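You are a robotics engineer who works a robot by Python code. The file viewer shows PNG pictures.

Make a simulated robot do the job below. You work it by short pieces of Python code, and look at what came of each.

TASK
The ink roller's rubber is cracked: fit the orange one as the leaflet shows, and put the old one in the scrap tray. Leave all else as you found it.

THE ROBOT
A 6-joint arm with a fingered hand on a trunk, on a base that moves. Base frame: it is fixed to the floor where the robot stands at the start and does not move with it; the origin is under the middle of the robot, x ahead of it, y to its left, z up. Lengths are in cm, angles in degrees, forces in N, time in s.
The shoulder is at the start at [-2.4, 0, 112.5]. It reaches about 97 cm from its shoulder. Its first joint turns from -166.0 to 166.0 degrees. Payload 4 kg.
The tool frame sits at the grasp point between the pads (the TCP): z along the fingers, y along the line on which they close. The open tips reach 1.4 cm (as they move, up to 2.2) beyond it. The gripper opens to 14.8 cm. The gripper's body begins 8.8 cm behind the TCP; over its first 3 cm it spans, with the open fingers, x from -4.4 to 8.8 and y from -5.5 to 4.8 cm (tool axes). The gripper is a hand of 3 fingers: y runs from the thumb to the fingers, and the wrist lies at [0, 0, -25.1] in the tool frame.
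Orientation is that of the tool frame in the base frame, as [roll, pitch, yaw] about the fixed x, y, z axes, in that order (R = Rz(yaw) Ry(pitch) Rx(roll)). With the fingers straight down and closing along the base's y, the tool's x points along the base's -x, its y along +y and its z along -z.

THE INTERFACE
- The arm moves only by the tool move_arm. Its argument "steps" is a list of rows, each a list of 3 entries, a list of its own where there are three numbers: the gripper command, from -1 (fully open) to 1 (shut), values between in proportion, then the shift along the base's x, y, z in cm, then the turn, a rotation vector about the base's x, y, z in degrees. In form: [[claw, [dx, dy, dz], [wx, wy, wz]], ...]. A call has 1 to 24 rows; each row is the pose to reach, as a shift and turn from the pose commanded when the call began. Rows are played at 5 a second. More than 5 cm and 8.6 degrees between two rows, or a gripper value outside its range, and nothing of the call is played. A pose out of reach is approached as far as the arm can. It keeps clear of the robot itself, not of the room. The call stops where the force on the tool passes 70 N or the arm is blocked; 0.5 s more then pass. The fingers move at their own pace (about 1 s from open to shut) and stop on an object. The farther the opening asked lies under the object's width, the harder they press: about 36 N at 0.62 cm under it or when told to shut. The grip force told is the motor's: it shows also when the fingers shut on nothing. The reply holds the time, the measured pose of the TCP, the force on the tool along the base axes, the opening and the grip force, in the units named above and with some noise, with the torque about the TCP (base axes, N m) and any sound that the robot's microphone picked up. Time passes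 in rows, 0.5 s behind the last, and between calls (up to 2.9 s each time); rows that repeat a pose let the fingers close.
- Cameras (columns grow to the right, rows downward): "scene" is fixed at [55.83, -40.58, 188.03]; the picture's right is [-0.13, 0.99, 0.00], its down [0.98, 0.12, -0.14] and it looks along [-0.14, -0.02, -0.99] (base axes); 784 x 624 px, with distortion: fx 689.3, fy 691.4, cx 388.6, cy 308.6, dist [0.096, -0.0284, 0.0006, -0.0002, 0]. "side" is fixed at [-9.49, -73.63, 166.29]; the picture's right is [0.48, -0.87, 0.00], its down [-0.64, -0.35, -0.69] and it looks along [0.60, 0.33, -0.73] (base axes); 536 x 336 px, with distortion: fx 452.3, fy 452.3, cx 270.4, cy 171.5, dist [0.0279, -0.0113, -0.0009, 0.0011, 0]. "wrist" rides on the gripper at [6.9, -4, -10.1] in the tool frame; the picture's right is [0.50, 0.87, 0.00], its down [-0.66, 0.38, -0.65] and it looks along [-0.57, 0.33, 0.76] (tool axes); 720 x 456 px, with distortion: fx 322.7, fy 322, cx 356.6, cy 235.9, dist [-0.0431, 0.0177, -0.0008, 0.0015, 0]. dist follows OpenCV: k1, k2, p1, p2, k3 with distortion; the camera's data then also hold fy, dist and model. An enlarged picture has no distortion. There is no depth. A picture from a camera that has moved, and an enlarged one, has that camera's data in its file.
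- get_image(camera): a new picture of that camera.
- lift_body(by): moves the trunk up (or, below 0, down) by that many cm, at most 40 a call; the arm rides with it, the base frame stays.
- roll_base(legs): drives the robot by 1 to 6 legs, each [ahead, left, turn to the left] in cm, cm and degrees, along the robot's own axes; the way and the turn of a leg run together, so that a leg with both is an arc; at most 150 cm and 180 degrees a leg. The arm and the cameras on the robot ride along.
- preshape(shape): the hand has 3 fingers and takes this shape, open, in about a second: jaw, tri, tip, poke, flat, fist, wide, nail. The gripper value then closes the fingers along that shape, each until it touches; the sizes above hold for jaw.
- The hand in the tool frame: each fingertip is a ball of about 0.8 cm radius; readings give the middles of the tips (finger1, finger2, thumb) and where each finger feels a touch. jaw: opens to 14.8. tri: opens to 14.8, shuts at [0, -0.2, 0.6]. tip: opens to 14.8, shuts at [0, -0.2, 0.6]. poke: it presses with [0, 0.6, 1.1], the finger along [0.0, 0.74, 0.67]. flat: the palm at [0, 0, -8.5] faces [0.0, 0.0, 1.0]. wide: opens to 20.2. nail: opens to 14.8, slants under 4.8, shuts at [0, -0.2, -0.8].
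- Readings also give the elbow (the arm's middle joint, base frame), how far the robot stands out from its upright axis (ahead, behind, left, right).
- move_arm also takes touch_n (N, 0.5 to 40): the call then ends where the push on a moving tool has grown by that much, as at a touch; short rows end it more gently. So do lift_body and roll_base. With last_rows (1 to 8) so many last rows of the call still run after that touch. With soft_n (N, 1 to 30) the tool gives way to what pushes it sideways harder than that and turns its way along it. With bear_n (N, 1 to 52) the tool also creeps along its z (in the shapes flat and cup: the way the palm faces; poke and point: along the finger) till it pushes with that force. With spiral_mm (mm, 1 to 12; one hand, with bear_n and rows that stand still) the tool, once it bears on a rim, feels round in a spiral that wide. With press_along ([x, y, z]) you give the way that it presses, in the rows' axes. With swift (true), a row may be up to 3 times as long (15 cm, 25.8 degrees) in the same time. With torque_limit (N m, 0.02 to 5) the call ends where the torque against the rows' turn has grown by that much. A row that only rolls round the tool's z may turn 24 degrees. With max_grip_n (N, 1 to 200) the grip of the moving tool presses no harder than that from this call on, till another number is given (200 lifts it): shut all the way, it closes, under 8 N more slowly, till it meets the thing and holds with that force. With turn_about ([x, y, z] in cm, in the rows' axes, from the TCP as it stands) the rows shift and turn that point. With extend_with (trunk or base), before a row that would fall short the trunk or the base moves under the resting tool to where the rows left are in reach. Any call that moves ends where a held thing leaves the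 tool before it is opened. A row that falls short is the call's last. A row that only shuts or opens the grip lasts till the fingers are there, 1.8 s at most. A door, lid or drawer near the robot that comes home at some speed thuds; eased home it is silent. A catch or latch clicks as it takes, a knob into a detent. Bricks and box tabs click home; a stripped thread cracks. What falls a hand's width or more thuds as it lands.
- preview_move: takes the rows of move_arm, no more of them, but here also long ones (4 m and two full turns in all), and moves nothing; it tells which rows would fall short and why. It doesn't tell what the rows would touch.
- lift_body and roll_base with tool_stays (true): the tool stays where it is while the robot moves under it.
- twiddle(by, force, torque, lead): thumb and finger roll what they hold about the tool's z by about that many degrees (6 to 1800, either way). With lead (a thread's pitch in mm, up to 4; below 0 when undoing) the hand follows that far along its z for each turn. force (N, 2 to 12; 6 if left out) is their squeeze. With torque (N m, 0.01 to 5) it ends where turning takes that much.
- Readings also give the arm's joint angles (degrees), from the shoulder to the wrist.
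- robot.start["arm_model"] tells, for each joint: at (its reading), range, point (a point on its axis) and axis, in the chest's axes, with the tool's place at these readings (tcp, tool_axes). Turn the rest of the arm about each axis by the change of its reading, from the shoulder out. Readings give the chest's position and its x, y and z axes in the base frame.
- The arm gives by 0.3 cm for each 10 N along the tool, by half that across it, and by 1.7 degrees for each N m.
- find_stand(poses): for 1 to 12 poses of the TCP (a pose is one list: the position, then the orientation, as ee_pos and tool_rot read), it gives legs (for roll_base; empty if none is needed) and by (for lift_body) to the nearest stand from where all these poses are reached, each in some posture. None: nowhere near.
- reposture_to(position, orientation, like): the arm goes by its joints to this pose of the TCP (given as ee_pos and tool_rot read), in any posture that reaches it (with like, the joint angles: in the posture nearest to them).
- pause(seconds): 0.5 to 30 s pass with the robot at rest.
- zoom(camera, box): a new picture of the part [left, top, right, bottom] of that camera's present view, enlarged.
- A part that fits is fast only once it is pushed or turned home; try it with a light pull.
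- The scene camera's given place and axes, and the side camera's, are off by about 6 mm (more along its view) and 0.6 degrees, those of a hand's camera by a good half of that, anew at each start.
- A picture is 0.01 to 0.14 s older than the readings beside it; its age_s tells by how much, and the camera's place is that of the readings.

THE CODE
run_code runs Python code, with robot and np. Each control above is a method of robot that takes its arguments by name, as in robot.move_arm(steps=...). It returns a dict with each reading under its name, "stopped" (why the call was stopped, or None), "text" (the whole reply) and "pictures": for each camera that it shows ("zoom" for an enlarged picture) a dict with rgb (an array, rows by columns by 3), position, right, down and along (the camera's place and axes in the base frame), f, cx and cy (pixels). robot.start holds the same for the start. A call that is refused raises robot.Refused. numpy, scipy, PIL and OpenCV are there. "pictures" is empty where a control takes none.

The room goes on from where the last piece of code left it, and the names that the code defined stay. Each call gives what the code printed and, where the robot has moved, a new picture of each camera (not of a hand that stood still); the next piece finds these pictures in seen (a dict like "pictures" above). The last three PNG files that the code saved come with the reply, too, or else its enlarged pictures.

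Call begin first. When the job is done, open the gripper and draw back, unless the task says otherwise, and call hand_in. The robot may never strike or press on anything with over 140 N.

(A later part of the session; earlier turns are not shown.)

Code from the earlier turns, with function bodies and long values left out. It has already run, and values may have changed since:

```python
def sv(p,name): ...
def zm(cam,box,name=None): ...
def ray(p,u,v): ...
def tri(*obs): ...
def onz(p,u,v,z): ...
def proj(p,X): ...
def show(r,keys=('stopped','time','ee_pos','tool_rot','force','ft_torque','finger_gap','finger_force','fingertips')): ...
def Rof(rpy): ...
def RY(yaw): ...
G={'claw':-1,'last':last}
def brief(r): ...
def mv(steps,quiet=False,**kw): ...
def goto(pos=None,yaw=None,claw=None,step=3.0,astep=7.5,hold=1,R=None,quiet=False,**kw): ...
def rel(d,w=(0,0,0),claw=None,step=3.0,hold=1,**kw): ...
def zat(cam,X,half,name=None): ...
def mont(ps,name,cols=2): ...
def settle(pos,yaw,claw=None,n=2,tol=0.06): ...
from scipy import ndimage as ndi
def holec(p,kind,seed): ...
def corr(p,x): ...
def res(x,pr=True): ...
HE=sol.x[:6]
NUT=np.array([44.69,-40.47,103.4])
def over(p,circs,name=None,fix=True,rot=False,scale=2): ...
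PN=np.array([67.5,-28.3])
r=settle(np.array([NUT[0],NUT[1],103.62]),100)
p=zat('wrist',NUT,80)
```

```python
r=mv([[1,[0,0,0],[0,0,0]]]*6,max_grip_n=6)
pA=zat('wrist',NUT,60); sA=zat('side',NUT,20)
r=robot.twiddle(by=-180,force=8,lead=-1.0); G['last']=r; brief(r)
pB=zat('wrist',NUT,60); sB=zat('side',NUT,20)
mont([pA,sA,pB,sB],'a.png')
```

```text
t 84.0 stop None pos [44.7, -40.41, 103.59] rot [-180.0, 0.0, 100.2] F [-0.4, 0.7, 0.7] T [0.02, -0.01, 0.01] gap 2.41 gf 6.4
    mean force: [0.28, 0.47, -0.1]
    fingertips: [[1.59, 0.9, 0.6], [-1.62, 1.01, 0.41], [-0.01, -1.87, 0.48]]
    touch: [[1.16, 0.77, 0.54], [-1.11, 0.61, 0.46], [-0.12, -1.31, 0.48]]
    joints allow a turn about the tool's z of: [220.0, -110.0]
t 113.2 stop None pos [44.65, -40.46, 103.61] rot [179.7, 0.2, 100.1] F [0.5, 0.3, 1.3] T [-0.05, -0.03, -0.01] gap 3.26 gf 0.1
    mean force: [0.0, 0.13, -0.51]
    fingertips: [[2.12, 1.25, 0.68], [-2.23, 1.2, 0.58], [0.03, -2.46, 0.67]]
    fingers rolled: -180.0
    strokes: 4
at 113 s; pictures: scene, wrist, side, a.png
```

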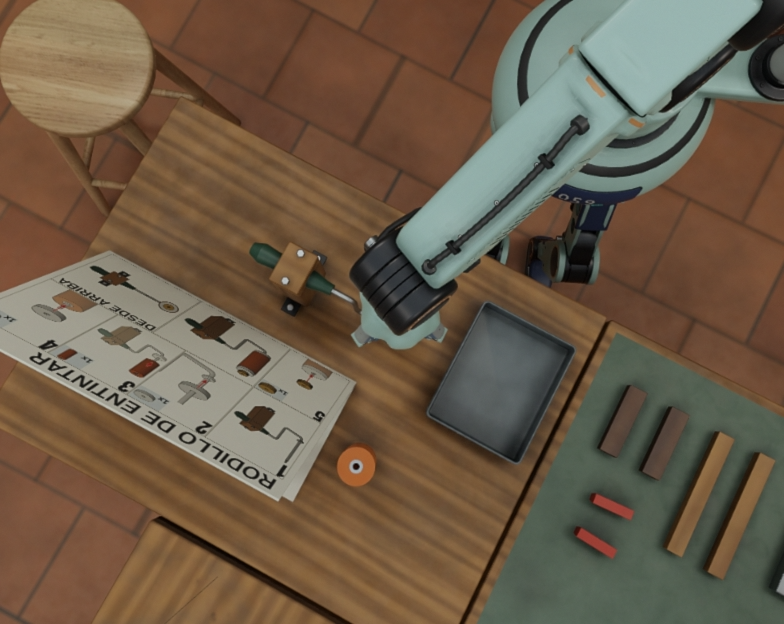

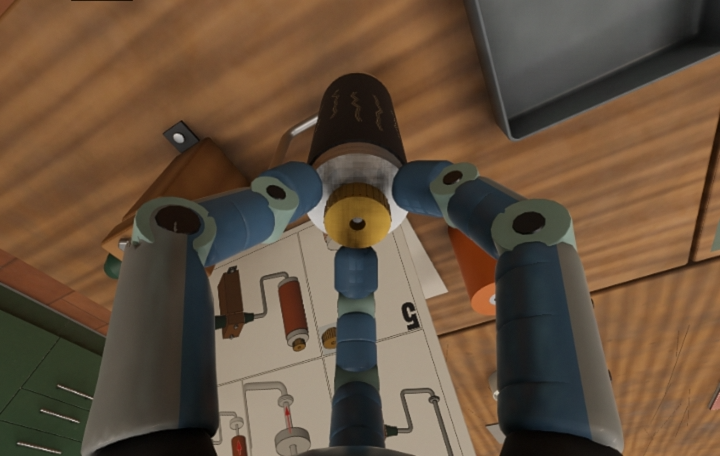

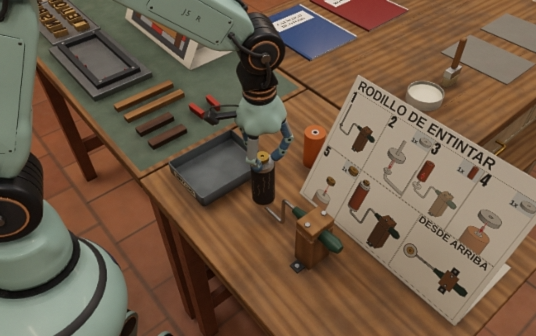

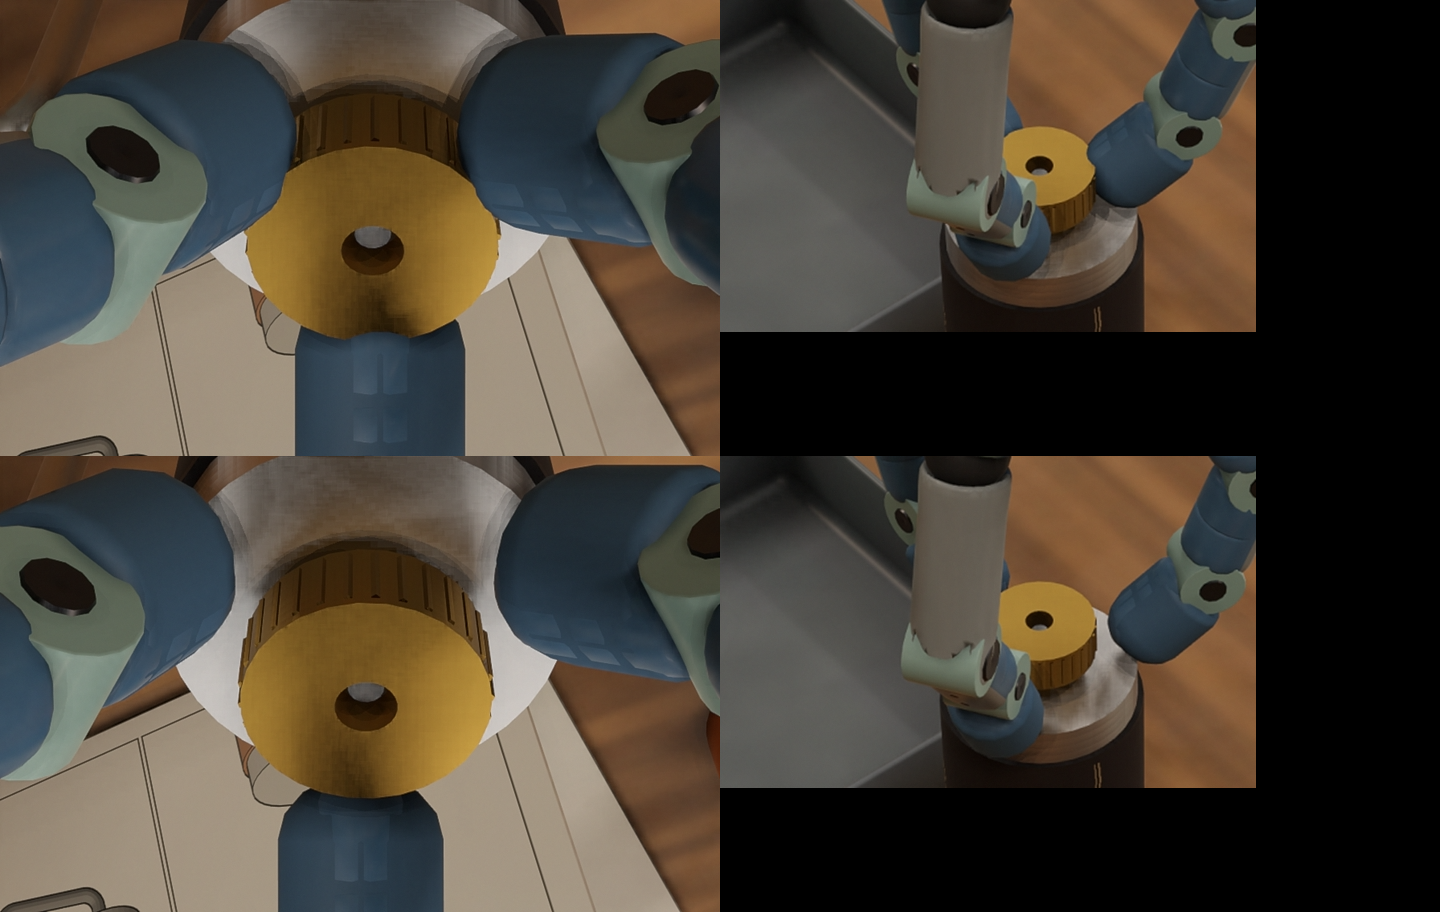

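```python
import time
t0=time.time()
r=robot.twiddle(by=-720,force=7,lead=-1.0); G['last']=r; brief(r); print(time.time()-t0)
pC=zat('wrist',NUT,60); sC=zat('side',NUT,20)
mont([pB,sB,pC,sC],'a.png')
def sidehole(s):
    im=s['rgb'].astype(float); m=(im[...,1]-im[...,2])>50
    lab,nn=ndi.label(m); k=np.argmax(np.bincount(lab.ravel())[1:])+1
    h=ndi.binary_fill_holes(lab==k)&(lab!=k); l2,n2=ndi.label(h); k2=np.argmax(np.bincount(l2.ravel())[1:])+1
    return np.array(ndi.center_of_mass(l2==k2))[::-1]
for s in (sA,sB,sC): print(sidehole(s),s['f'],s['cx'],s['cy'])
print(proj(sA,NUT),proj(sA,NUT+[0,0,1]))
```

```text
t 170.7 stop None pos [44.62, -40.55, 103.66] rot [-179.5, 0.8, 100.3] F [-0.4, 0.3, 0.5] T [-0.01, 0.01, -0.01] gap 2.94 gf 0.0
    mean force: [-0.1, 0.12, -0.28]
    fingertips: [[2.0, 1.35, 0.63], [-1.98, 1.1, 0.6], [0.05, -2.33, 0.64]]
    fingers rolled: -720.0
    strokes: 6
38.82051706314087
[318.88461538 165.52941176] 3751.6 387.4 294.1
[318.89841986 164.496614  ] 3751.6 387.4 294.1
[318.64236902 158.46924829] 3751.6 387.4 294.1
[273.1 171.6] [272.1 141.5]
at 171 s; pictures: scene, wrist, side, a.png
```

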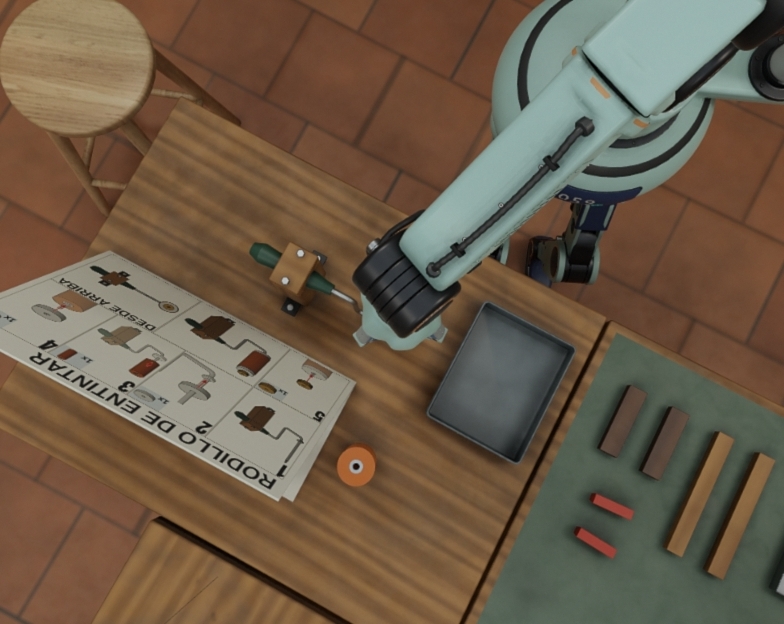

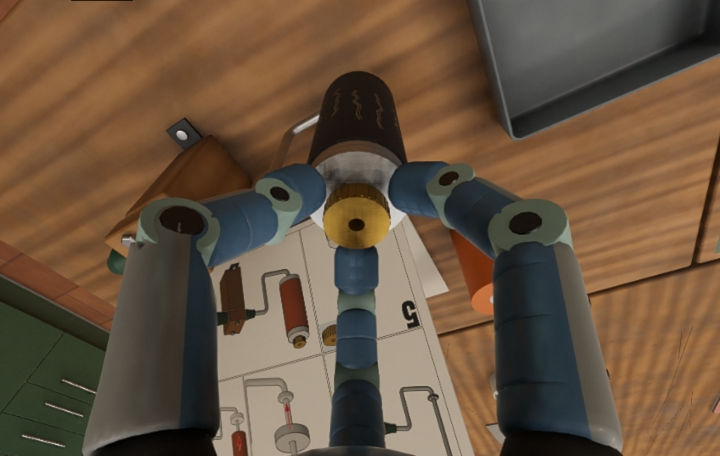

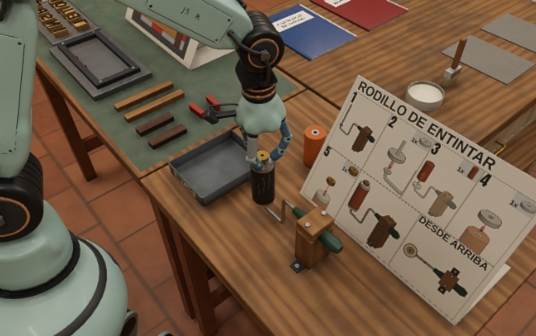

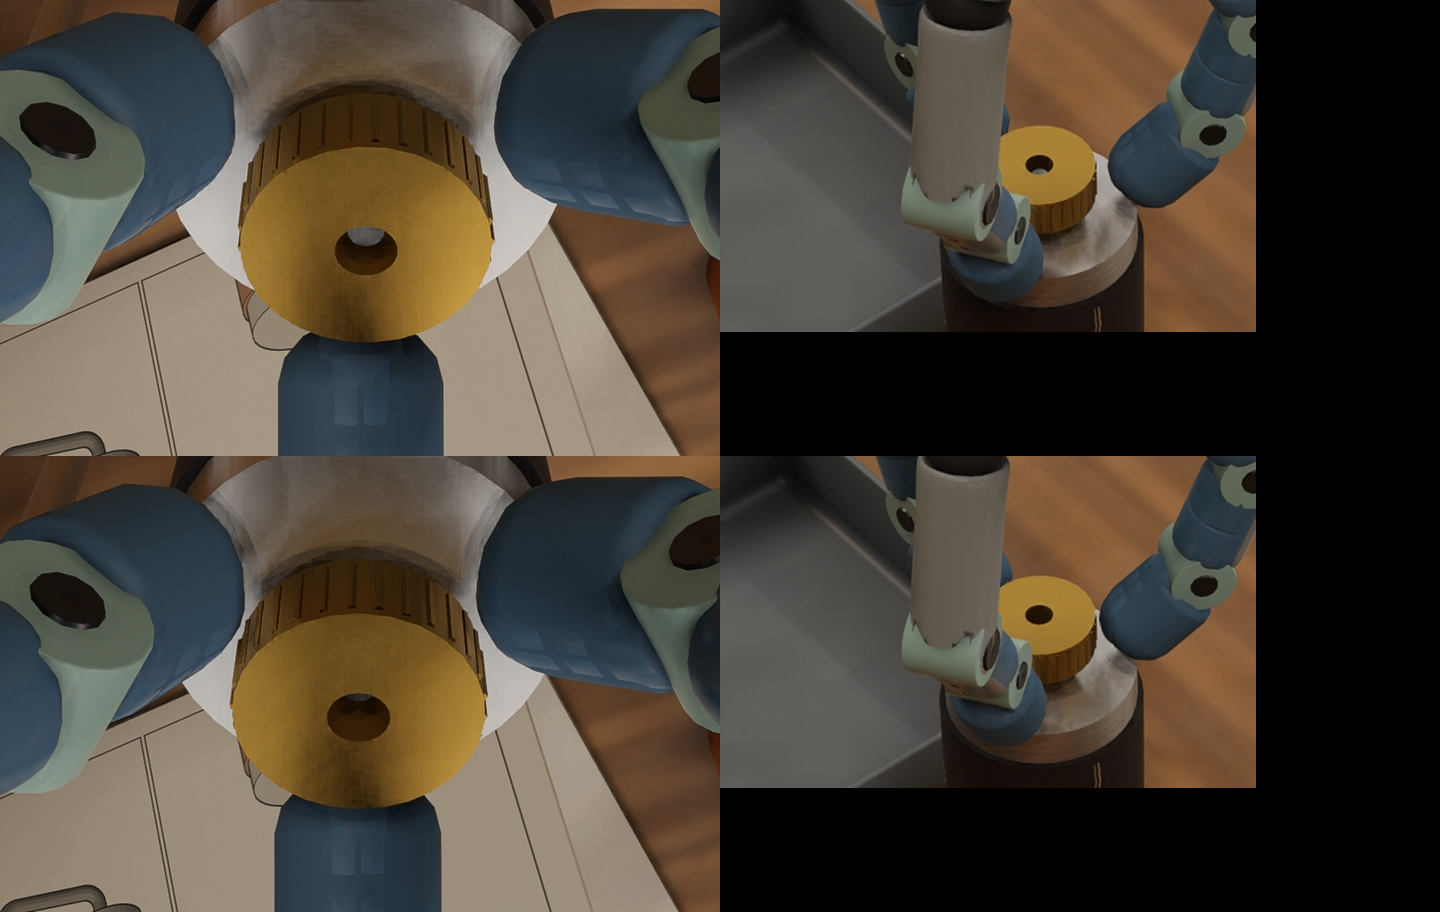

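```python
def nutrise():
    s=zat('side',NUT,20); h=sidehole(s); return (165.53-h[1])/30.1,h[0]-318.9,s
rise=0.235
def undo(by=-720):
    global rise
    settle(np.array([NUT[0],NUT[1],103.6+rise]),100,claw=0.55,n=3)
    r=robot.twiddle(by=by,force=7,lead=-1.0); G['last']=r; brief(r)
    rise,dx,s=nutrise(); print('rise',rise,dx)
    return r,s
r,s=undo()
if not r['stopped'] and r['finger_force']<2: r,s=undo()
mont([zat('wrist',NUT,60),s],'a.png')
```

```text
t 228.8 stop it has come off its thread and is still held pos [44.61, -40.56, 104.25] rot [-180.0, 0.3, 100.4] F [0.0, -0.1, -0.5] T [-0.01, 0.0, -0.01] gap 2.15 gf 7.1
    fingertips: [[1.62, 0.83, 0.55], [-1.61, 0.87, 0.62], [0.0, -1.93, 0.62]]
    touch: [[1.11, 0.75, 0.71], [-1.16, 0.71, 0.61], [-0.11, -1.27, 0.52]]
    fingers rolled: -720.0
    strokes: 6
    stopped: it has come off its thread and is still held
rise 0.9702639058668246 0.5559819413092555
at 229 s; pictures: scene, wrist, side, a.png
```

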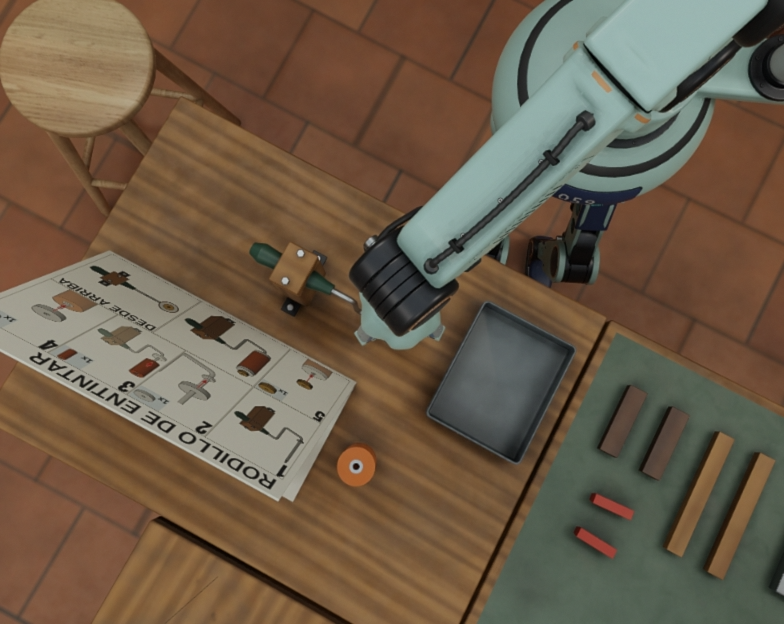

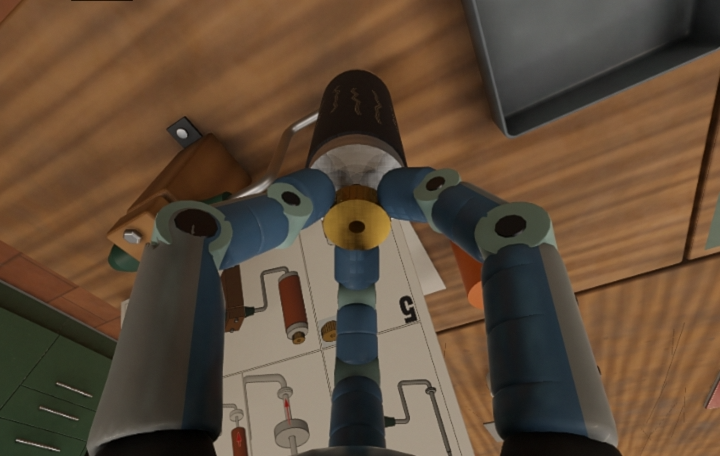

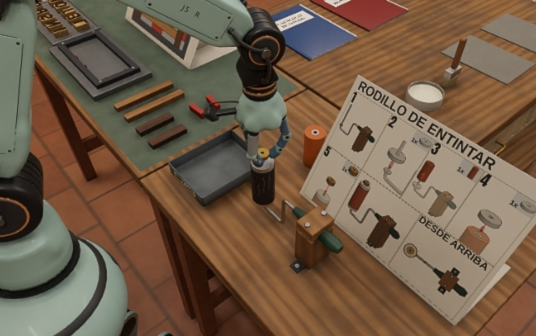

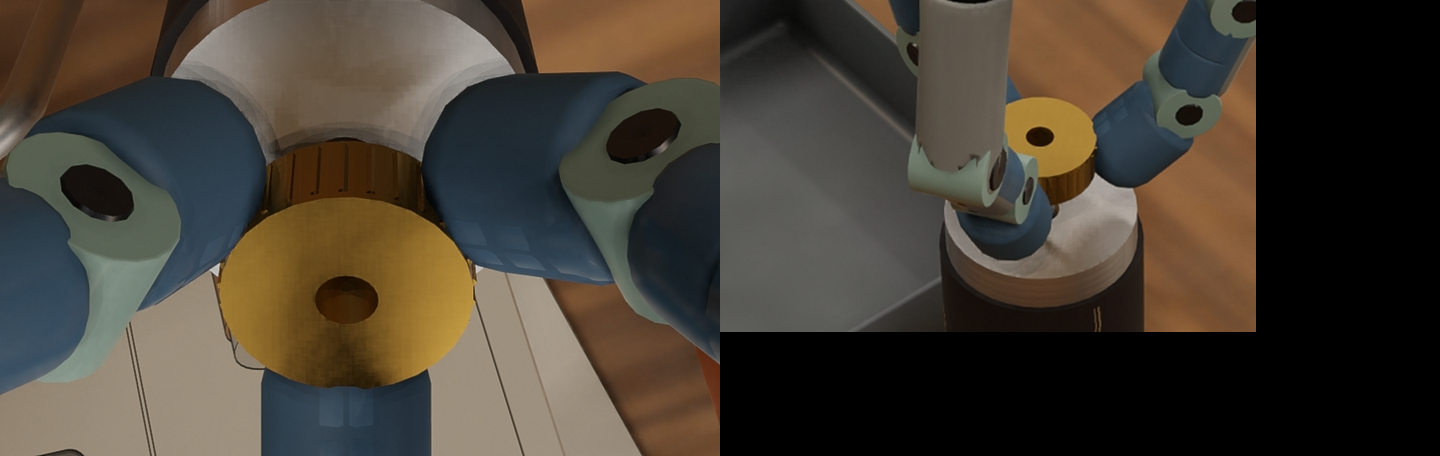

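```python
G['claw']=1
r=mv([[1,[0,0,0.4*(i+1)],[0,0,0]] for i in range(10)]+[[1,[0,0,4],[0,0,0]]],max_grip_n=7)
X=np.array(r['ee_pos'])
mont([zat('wrist',X,60),zat('side',NUT+[0,0,2],28),zat('wrist',NUT,50)],'a.png')
```

```text
t 231.1 stop None pos [44.74, -40.51, 108.32] rot [179.9, 0.4, 100.4] F [0.0, 0.6, 0.6] T [-0.01, 0.0, 0.01] gap 2.15 gf 7.2
    fingertips: [[1.62, 0.83, 0.55], [-1.61, 0.87, 0.62], [0.0, -1.93, 0.62]]
    touch: [[1.14, 0.76, 0.54], [-1.07, 0.68, 0.6], [-0.03, -1.31, 0.57]]
    joints allow a turn about the tool's z of: [220.0, -110.0]
at 231 s; pictures: scene, wrist, side, a.png
```

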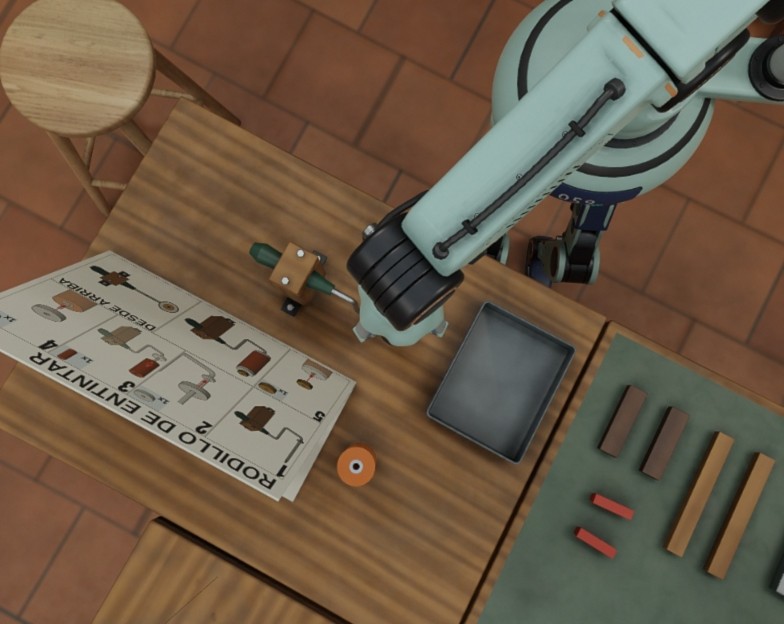

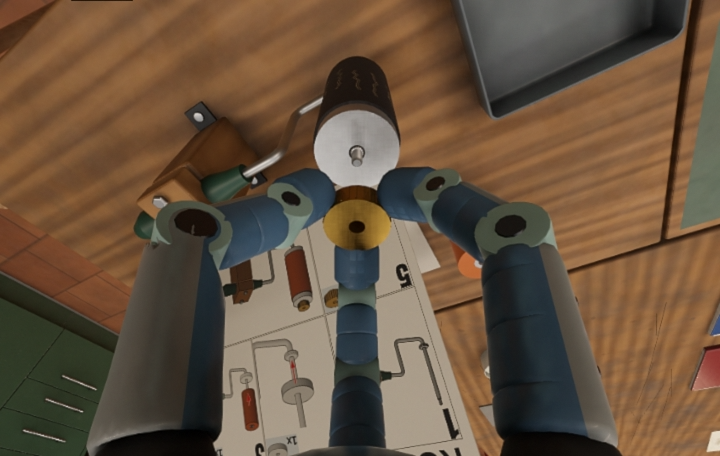

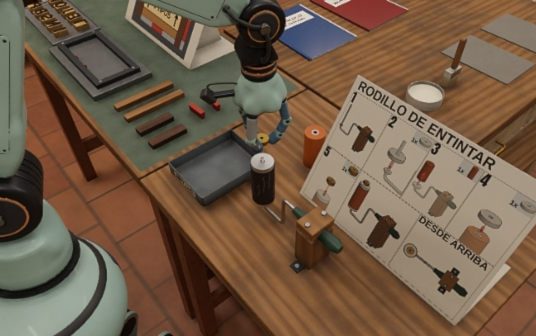

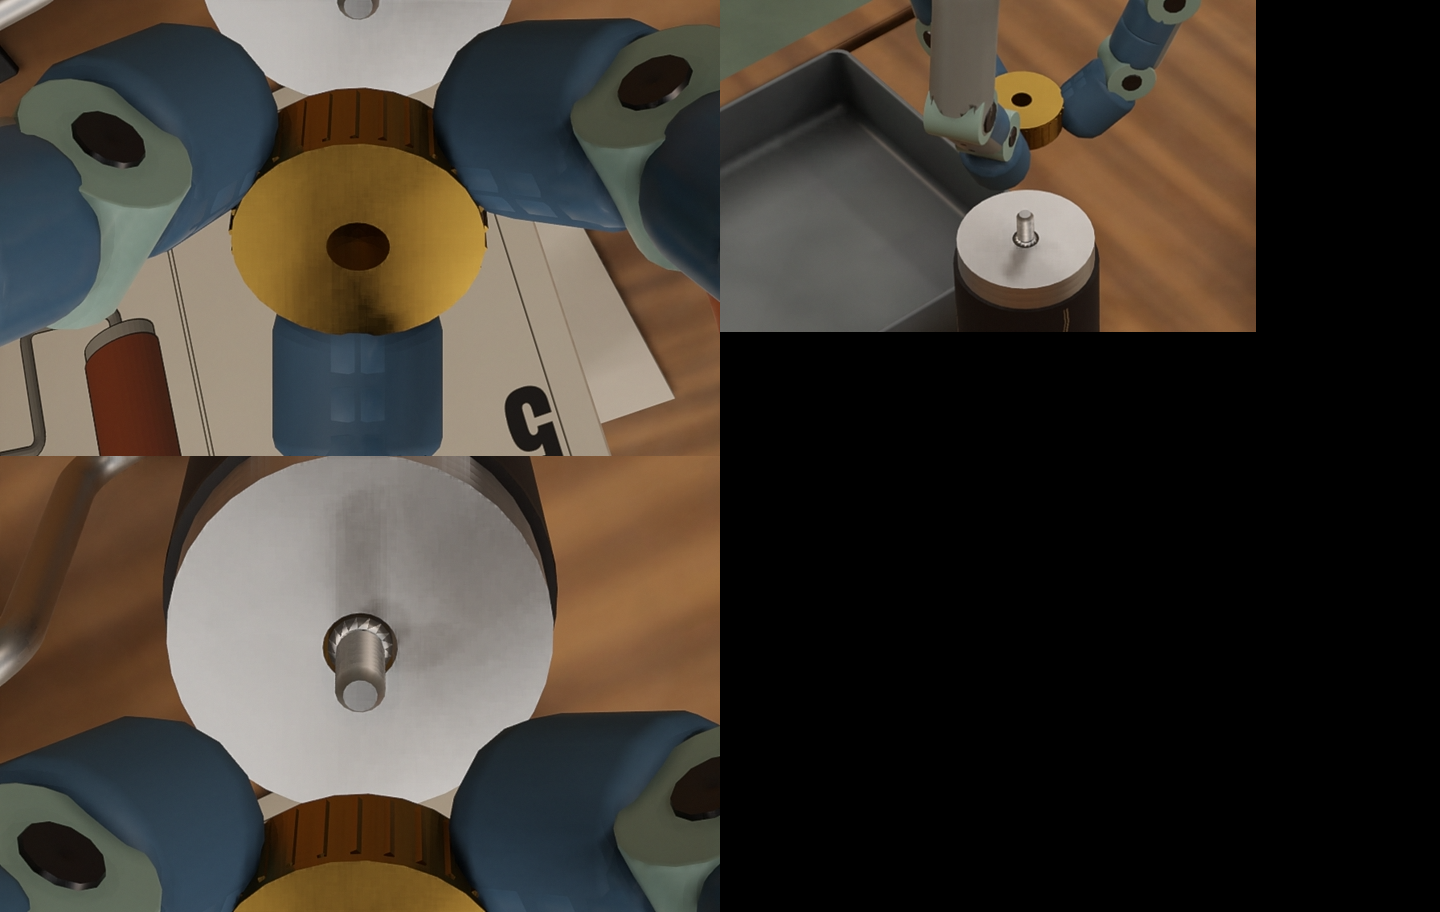

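```python
REFN=zat('wrist',X,60)
goto([56,-33,109],100,quiet=True)
goto([PN[0],PN[1],104],100,quiet=True)
goto([PN[0],PN[1],89],100,quiet=True,hold=2)
settle(np.array([PN[0],PN[1],88.2]),100)
r=mv([[1,[0,0,-0.08*(i+1)],[0,0,0]] for i in range(12)],touch_n=2.5)
r=robot.pause(seconds=0.6);G['last']=r;brief(r)
X=np.array(r['ee_pos'])
mont([zat('wrist',X-[0,0,0.5],60),zat('side',X,20)],'a.png')
```

```text
t 240.1 stop None pos [67.7, -28.18, 87.67] rot [-179.5, 0.3, 100.0] F [-0.5, -0.2, -1.1] T [-0.02, -0.03, -0.01] gap 2.21 gf 7.2
    fingertips: [[1.49, 0.84, 0.64], [-1.6, 1.0, 0.6], [-0.01, -1.79, 0.62]]
    touch: [[1.05, 0.68, 0.53], [-1.15, 0.71, 0.61], [-0.11, -1.28, 0.62]]
    joints allow a turn about the tool's z of: [200.0, -140.0]
t 240.7 stop None pos [67.69, -28.18, 87.67] rot [-179.6, 0.3, 100.0] F [-0.4, 0.5, -0.3] T [0.03, 0.02, -0.02] gap 2.21 gf 7.1
    mean force: [0.0, -0.02, -0.41]
    fingertips: [[1.49, 0.84, 0.64], [-1.6, 1.0, 0.6], [-0.01, -1.79, 0.62]]
    touch: [[0.99, 0.66, 0.6], [-1.19, 0.7, 0.58], [-0.11, -1.27, 0.61]]
at 241 s; pictures: scene, wrist, side, a.png
```

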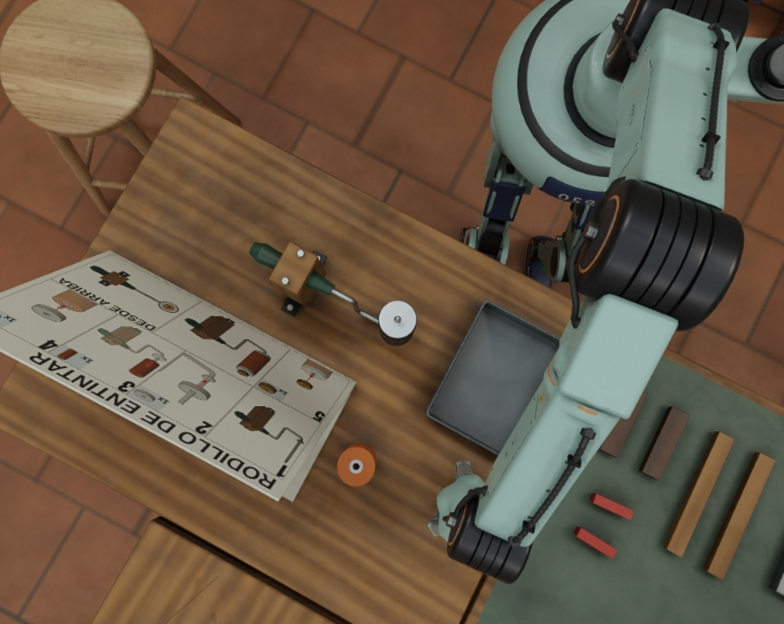

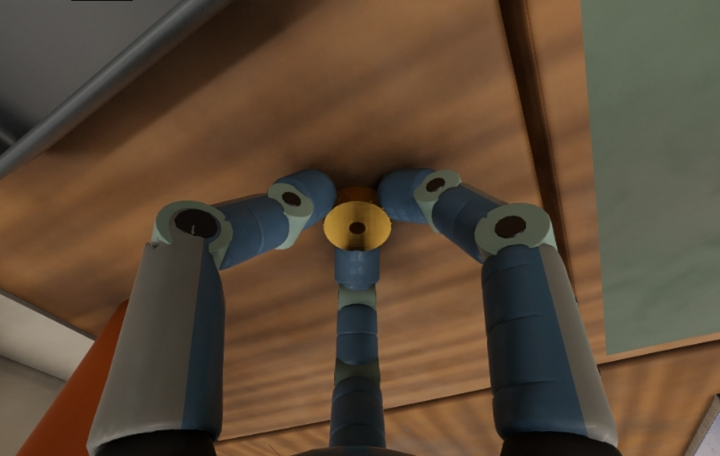

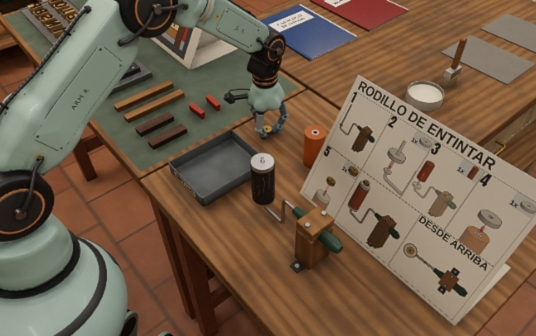

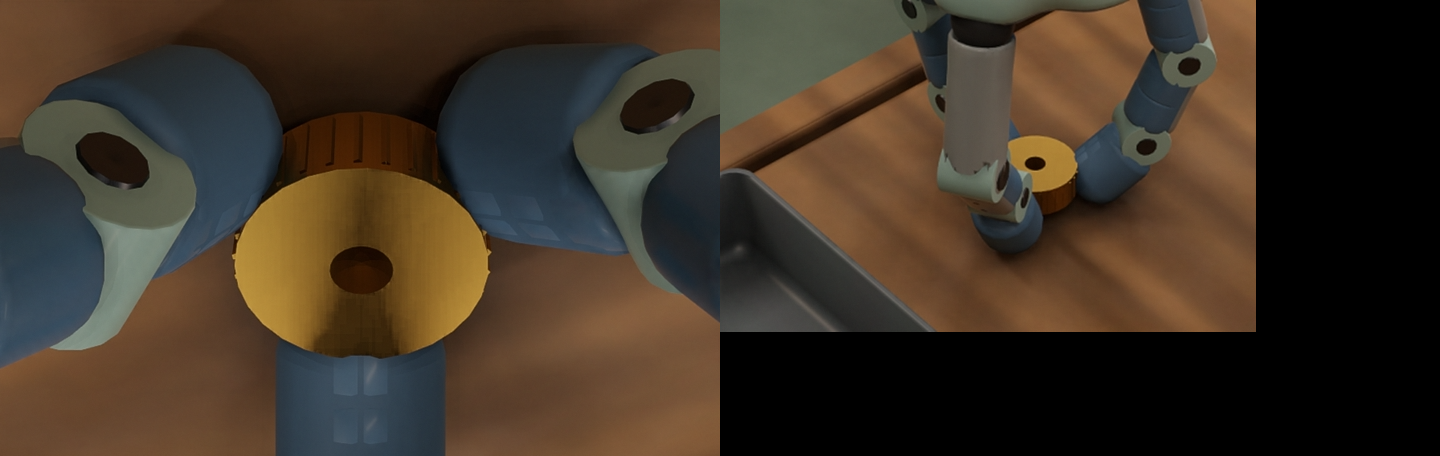

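```python
for i in range(4):
    r=mv([[1,[0,0,-0.06],[0,0,0]]]*4,quiet=True); print(r['ee_pos'],r['mean force'])
    if r['mean force'][2]>0.9: break
r=mv([[0.66,[0,0,0],[0,0,0]]]*2+[[0.58,[0,0,0.03],[0,0,0]]]*2+[[0.45,[0,0,0.05],[0,0,0]]]*3)
a=zat('wrist',X-[0,0,0.5],60)
r=rel([0,0,5],step=1)
mont([a,zat('side',X,20),zat('wrist',[X[0],X[1],87],50)],'a.png')
```

```text
[67.51, -28.3, 87.56] [-0.22, -0.09, -0.65]
[67.51, -28.3, 87.52] [-0.12, 0.32, 0.35]
[67.68, -28.31, 87.53] [-0.55, -0.66, 2.71]
t 246.4 stop None pos [67.67, -28.31, 87.54] rot [-179.6, 0.5, 100.1] F [0.2, -0.9, 1.8] T [0.02, -0.03, 0.01] gap 4.17 gf 0.1
    mean force: [0.36, -0.22, 1.31]
    fingertips: [[2.47, 1.37, 0.67], [-2.52, 1.39, 0.59], [-0.01, -2.85, 0.59]]
    touch: [[2.27, 1.5, 1.48], -, -]
    joints allow a turn about the tool's z of: [200.0, -140.0]
t 248.1 stop None pos [67.53, -28.48, 92.48] rot [-179.5, 0.5, 100.1] F [-0.4, 0.1, 0.9] T [0.0, 0.02, 0.01] gap 4.08 gf 0.0
    fingertips: [[2.52, 1.51, 0.61], [-2.52, 1.39, 0.59], [-0.01, -2.85, 0.59]]
    joints allow a turn about the tool's z of: [200.0, -140.0]
at 248 s; pictures: scene, wrist, side, a.png
```

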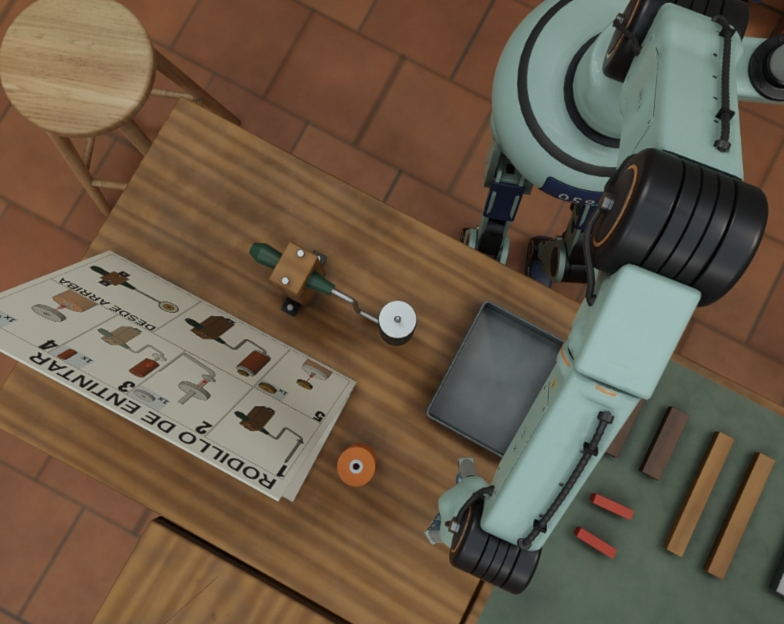

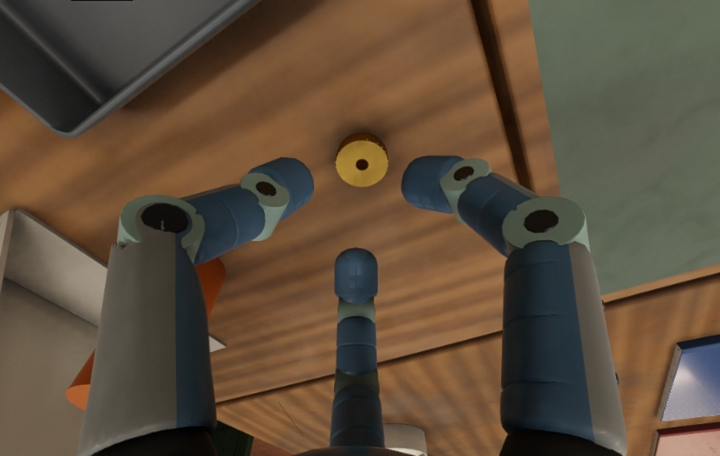

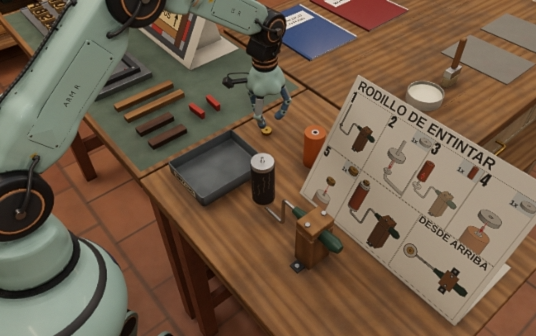

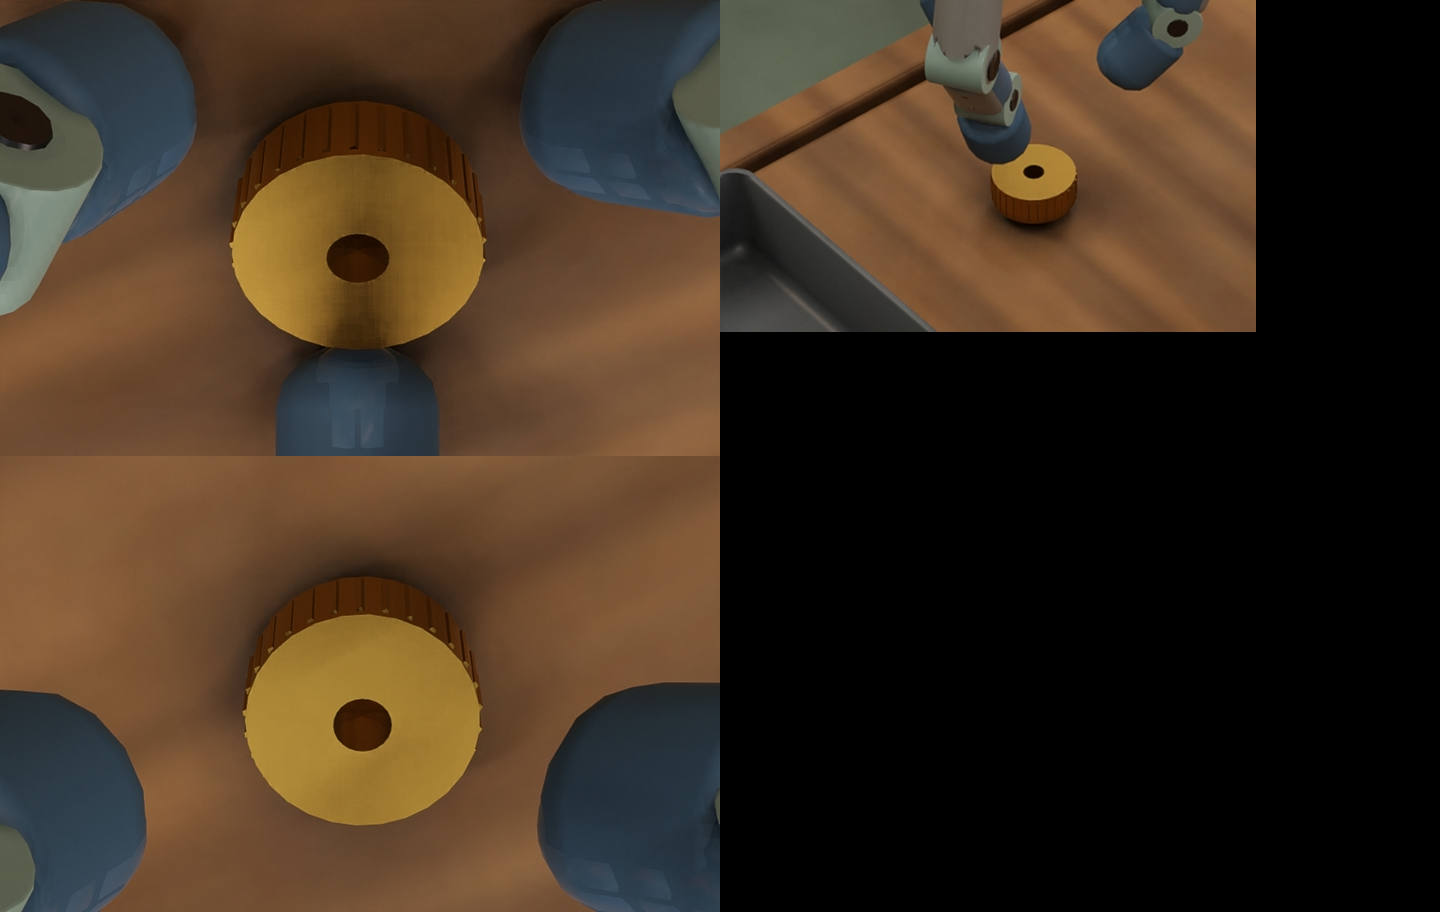

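```python
def locate(kind,X,half=50):
    p=zat('wrist',X,half); q=corr(p,HE); s=proj(q,X); e=holec(p,kind,s)
    return q,e[0]
q1,u1=locate('nut',np.array([67.6,-28.35,87.45]))
AX=np.array([44.69,-40.47])
goto([66,-28.5,108],100,claw=0.2,quiet=True)
q2=zat('wrist',[67.6,-28.35,87.45],30); e=holec(q2,'nut',proj(corr(q2,HE),[67.6,-28.35,87.45])); 
print(onz(q1,*u1,87.45),onz(corr(q2,HE),*e[0],87.45),tri((q1,*u1),(corr(q2,HE),*e[0])))
goto([AX[0],AX[1],108],100,quiet=True)
goto([AX[0],AX[1],104],100,quiet=True,hold=2)
settle(np.array([AX[0],AX[1],104]),100)
goto([AX[0],AX[1],102.28],100,step=0.3,touch_n=4,hold=2,quiet=True)
brief(settle(np.array([AX[0],AX[1],102.28]),100,n=3))
r=mv([[1,[0,0,0],[0,0,0]]]*6,max_grip_n=6)
mont([zat('wrist',NUT-[0,0,1.5],90),zat('side',NUT-[0,0,1.5],22)],'a.png')
```

```text
[ 67.68 -28.19  87.45] [ 67.61 -28.22  87.45] (array([ 67.63, -28.19,  87.49]), [0.04, 0.04])
t 258.4 stop None pos [44.72, -40.57, 102.31] rot [179.9, -0.2, 99.9] F [0.4, -0.1, 0.4] T [0.01, 0.0, 0.01] gap 5.87 gf 0.1
    mean force: [-0.26, 0.0, 0.37]
    fingertips: [[3.31, 1.87, 0.57], [-3.28, 1.86, 0.55], [-0.05, -3.67, 0.65]]
    joints allow a turn about the tool's z of: [220.0, -110.0]
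t 260.4 stop None pos [44.72, -40.52, 102.3] rot [179.9, -0.2, 99.9] F [-0.1, -0.5, 0.7] T [0.0, 0.0, 0.0] gap 4.01 gf 6.0
    mean force: [-0.12, 0.45, 0.13]
    fingertips: [[2.47, 1.4, 0.56], [-2.49, 1.46, 0.67], [-0.04, -2.74, 0.61]]
    touch: [[1.87, 1.3, 0.61], [-1.97, 1.11, 0.58], [-0.14, -2.08, 0.59]]
    joints allow a turn about the tool's z of: [220.0, -110.0]
at 260 s; pictures: scene, wrist, side, a.png
```

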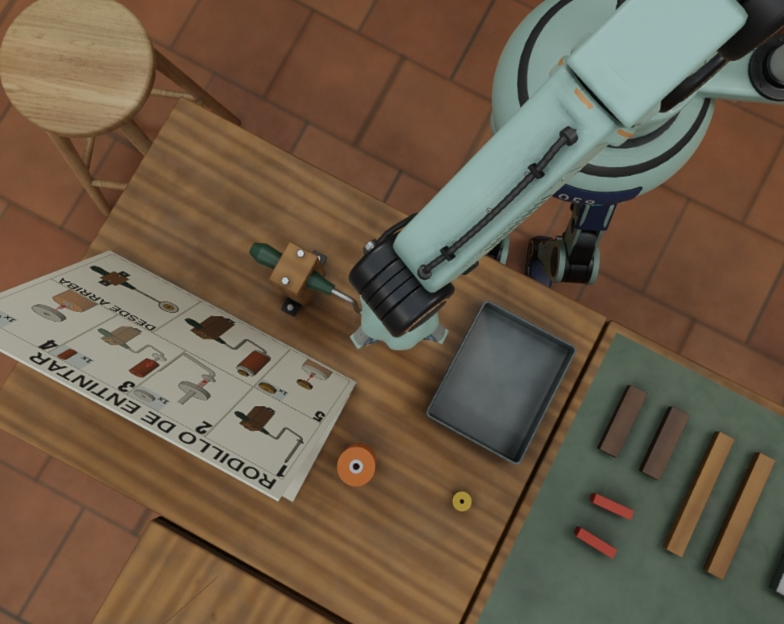

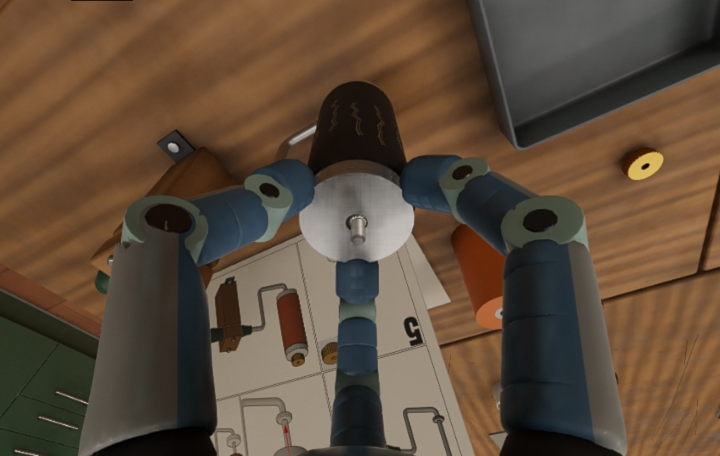

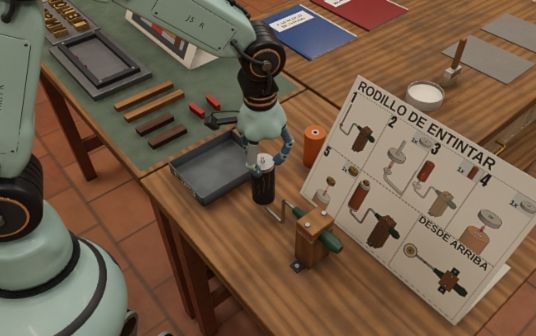

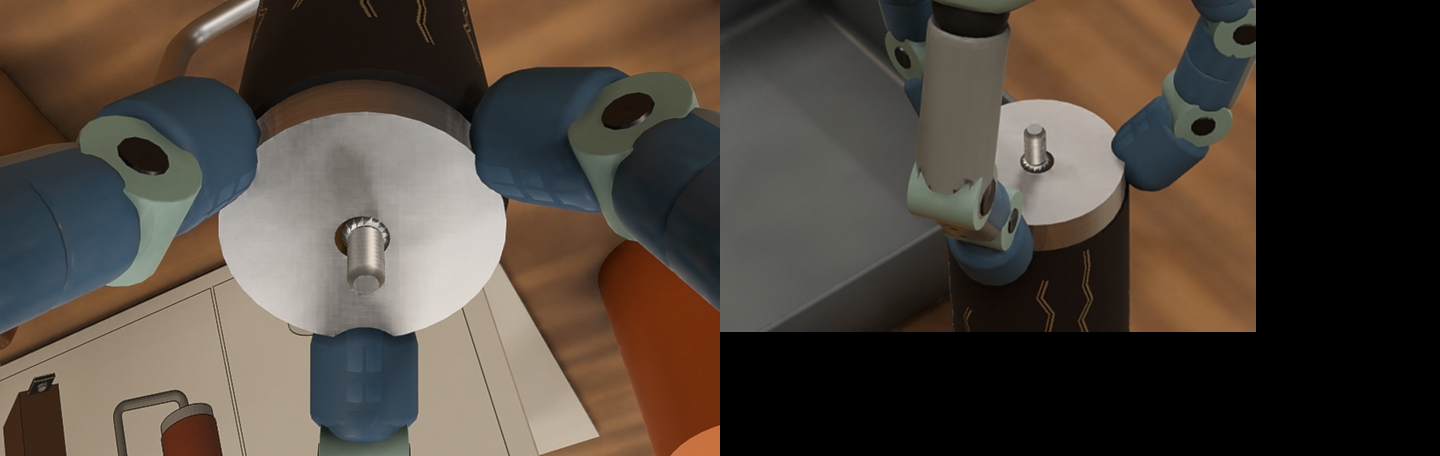

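```python
r=mv([[1,[0,0,0.25*(i+1)],[0,0,0]] for i in range(20)]+[[1,[0,0,5],[0,0,0]]],touch_n=8)
X=np.array(r['ee_pos'])
REFW=zat('wrist',X-[0,0,0.5],90)
mont([REFW,zat('side',NUT+[0,0,1],28),zat('wrist',NUT-[0,0,1.5],50)],'a.png')
```

```text
t 264.8 stop None pos [44.45, -40.45, 107.29] rot [179.9, -0.2, 99.9] F [0.1, 0.2, 0.7] T [0.01, -0.01, 0.06] gap 4.09 gf 5.4
    fingertips: [[2.43, 1.44, 0.61], [-2.49, 1.46, 0.67], [0.0, -2.66, 0.51]]
    touch: [[1.87, 1.32, 0.62], [-2.01, 1.14, 0.55], [-0.08, -2.17, 0.55]]
    joints allow a turn about the tool's z of: [220.0, -110.0]
at 265 s; pictures: scene, wrist, side, a.png
```

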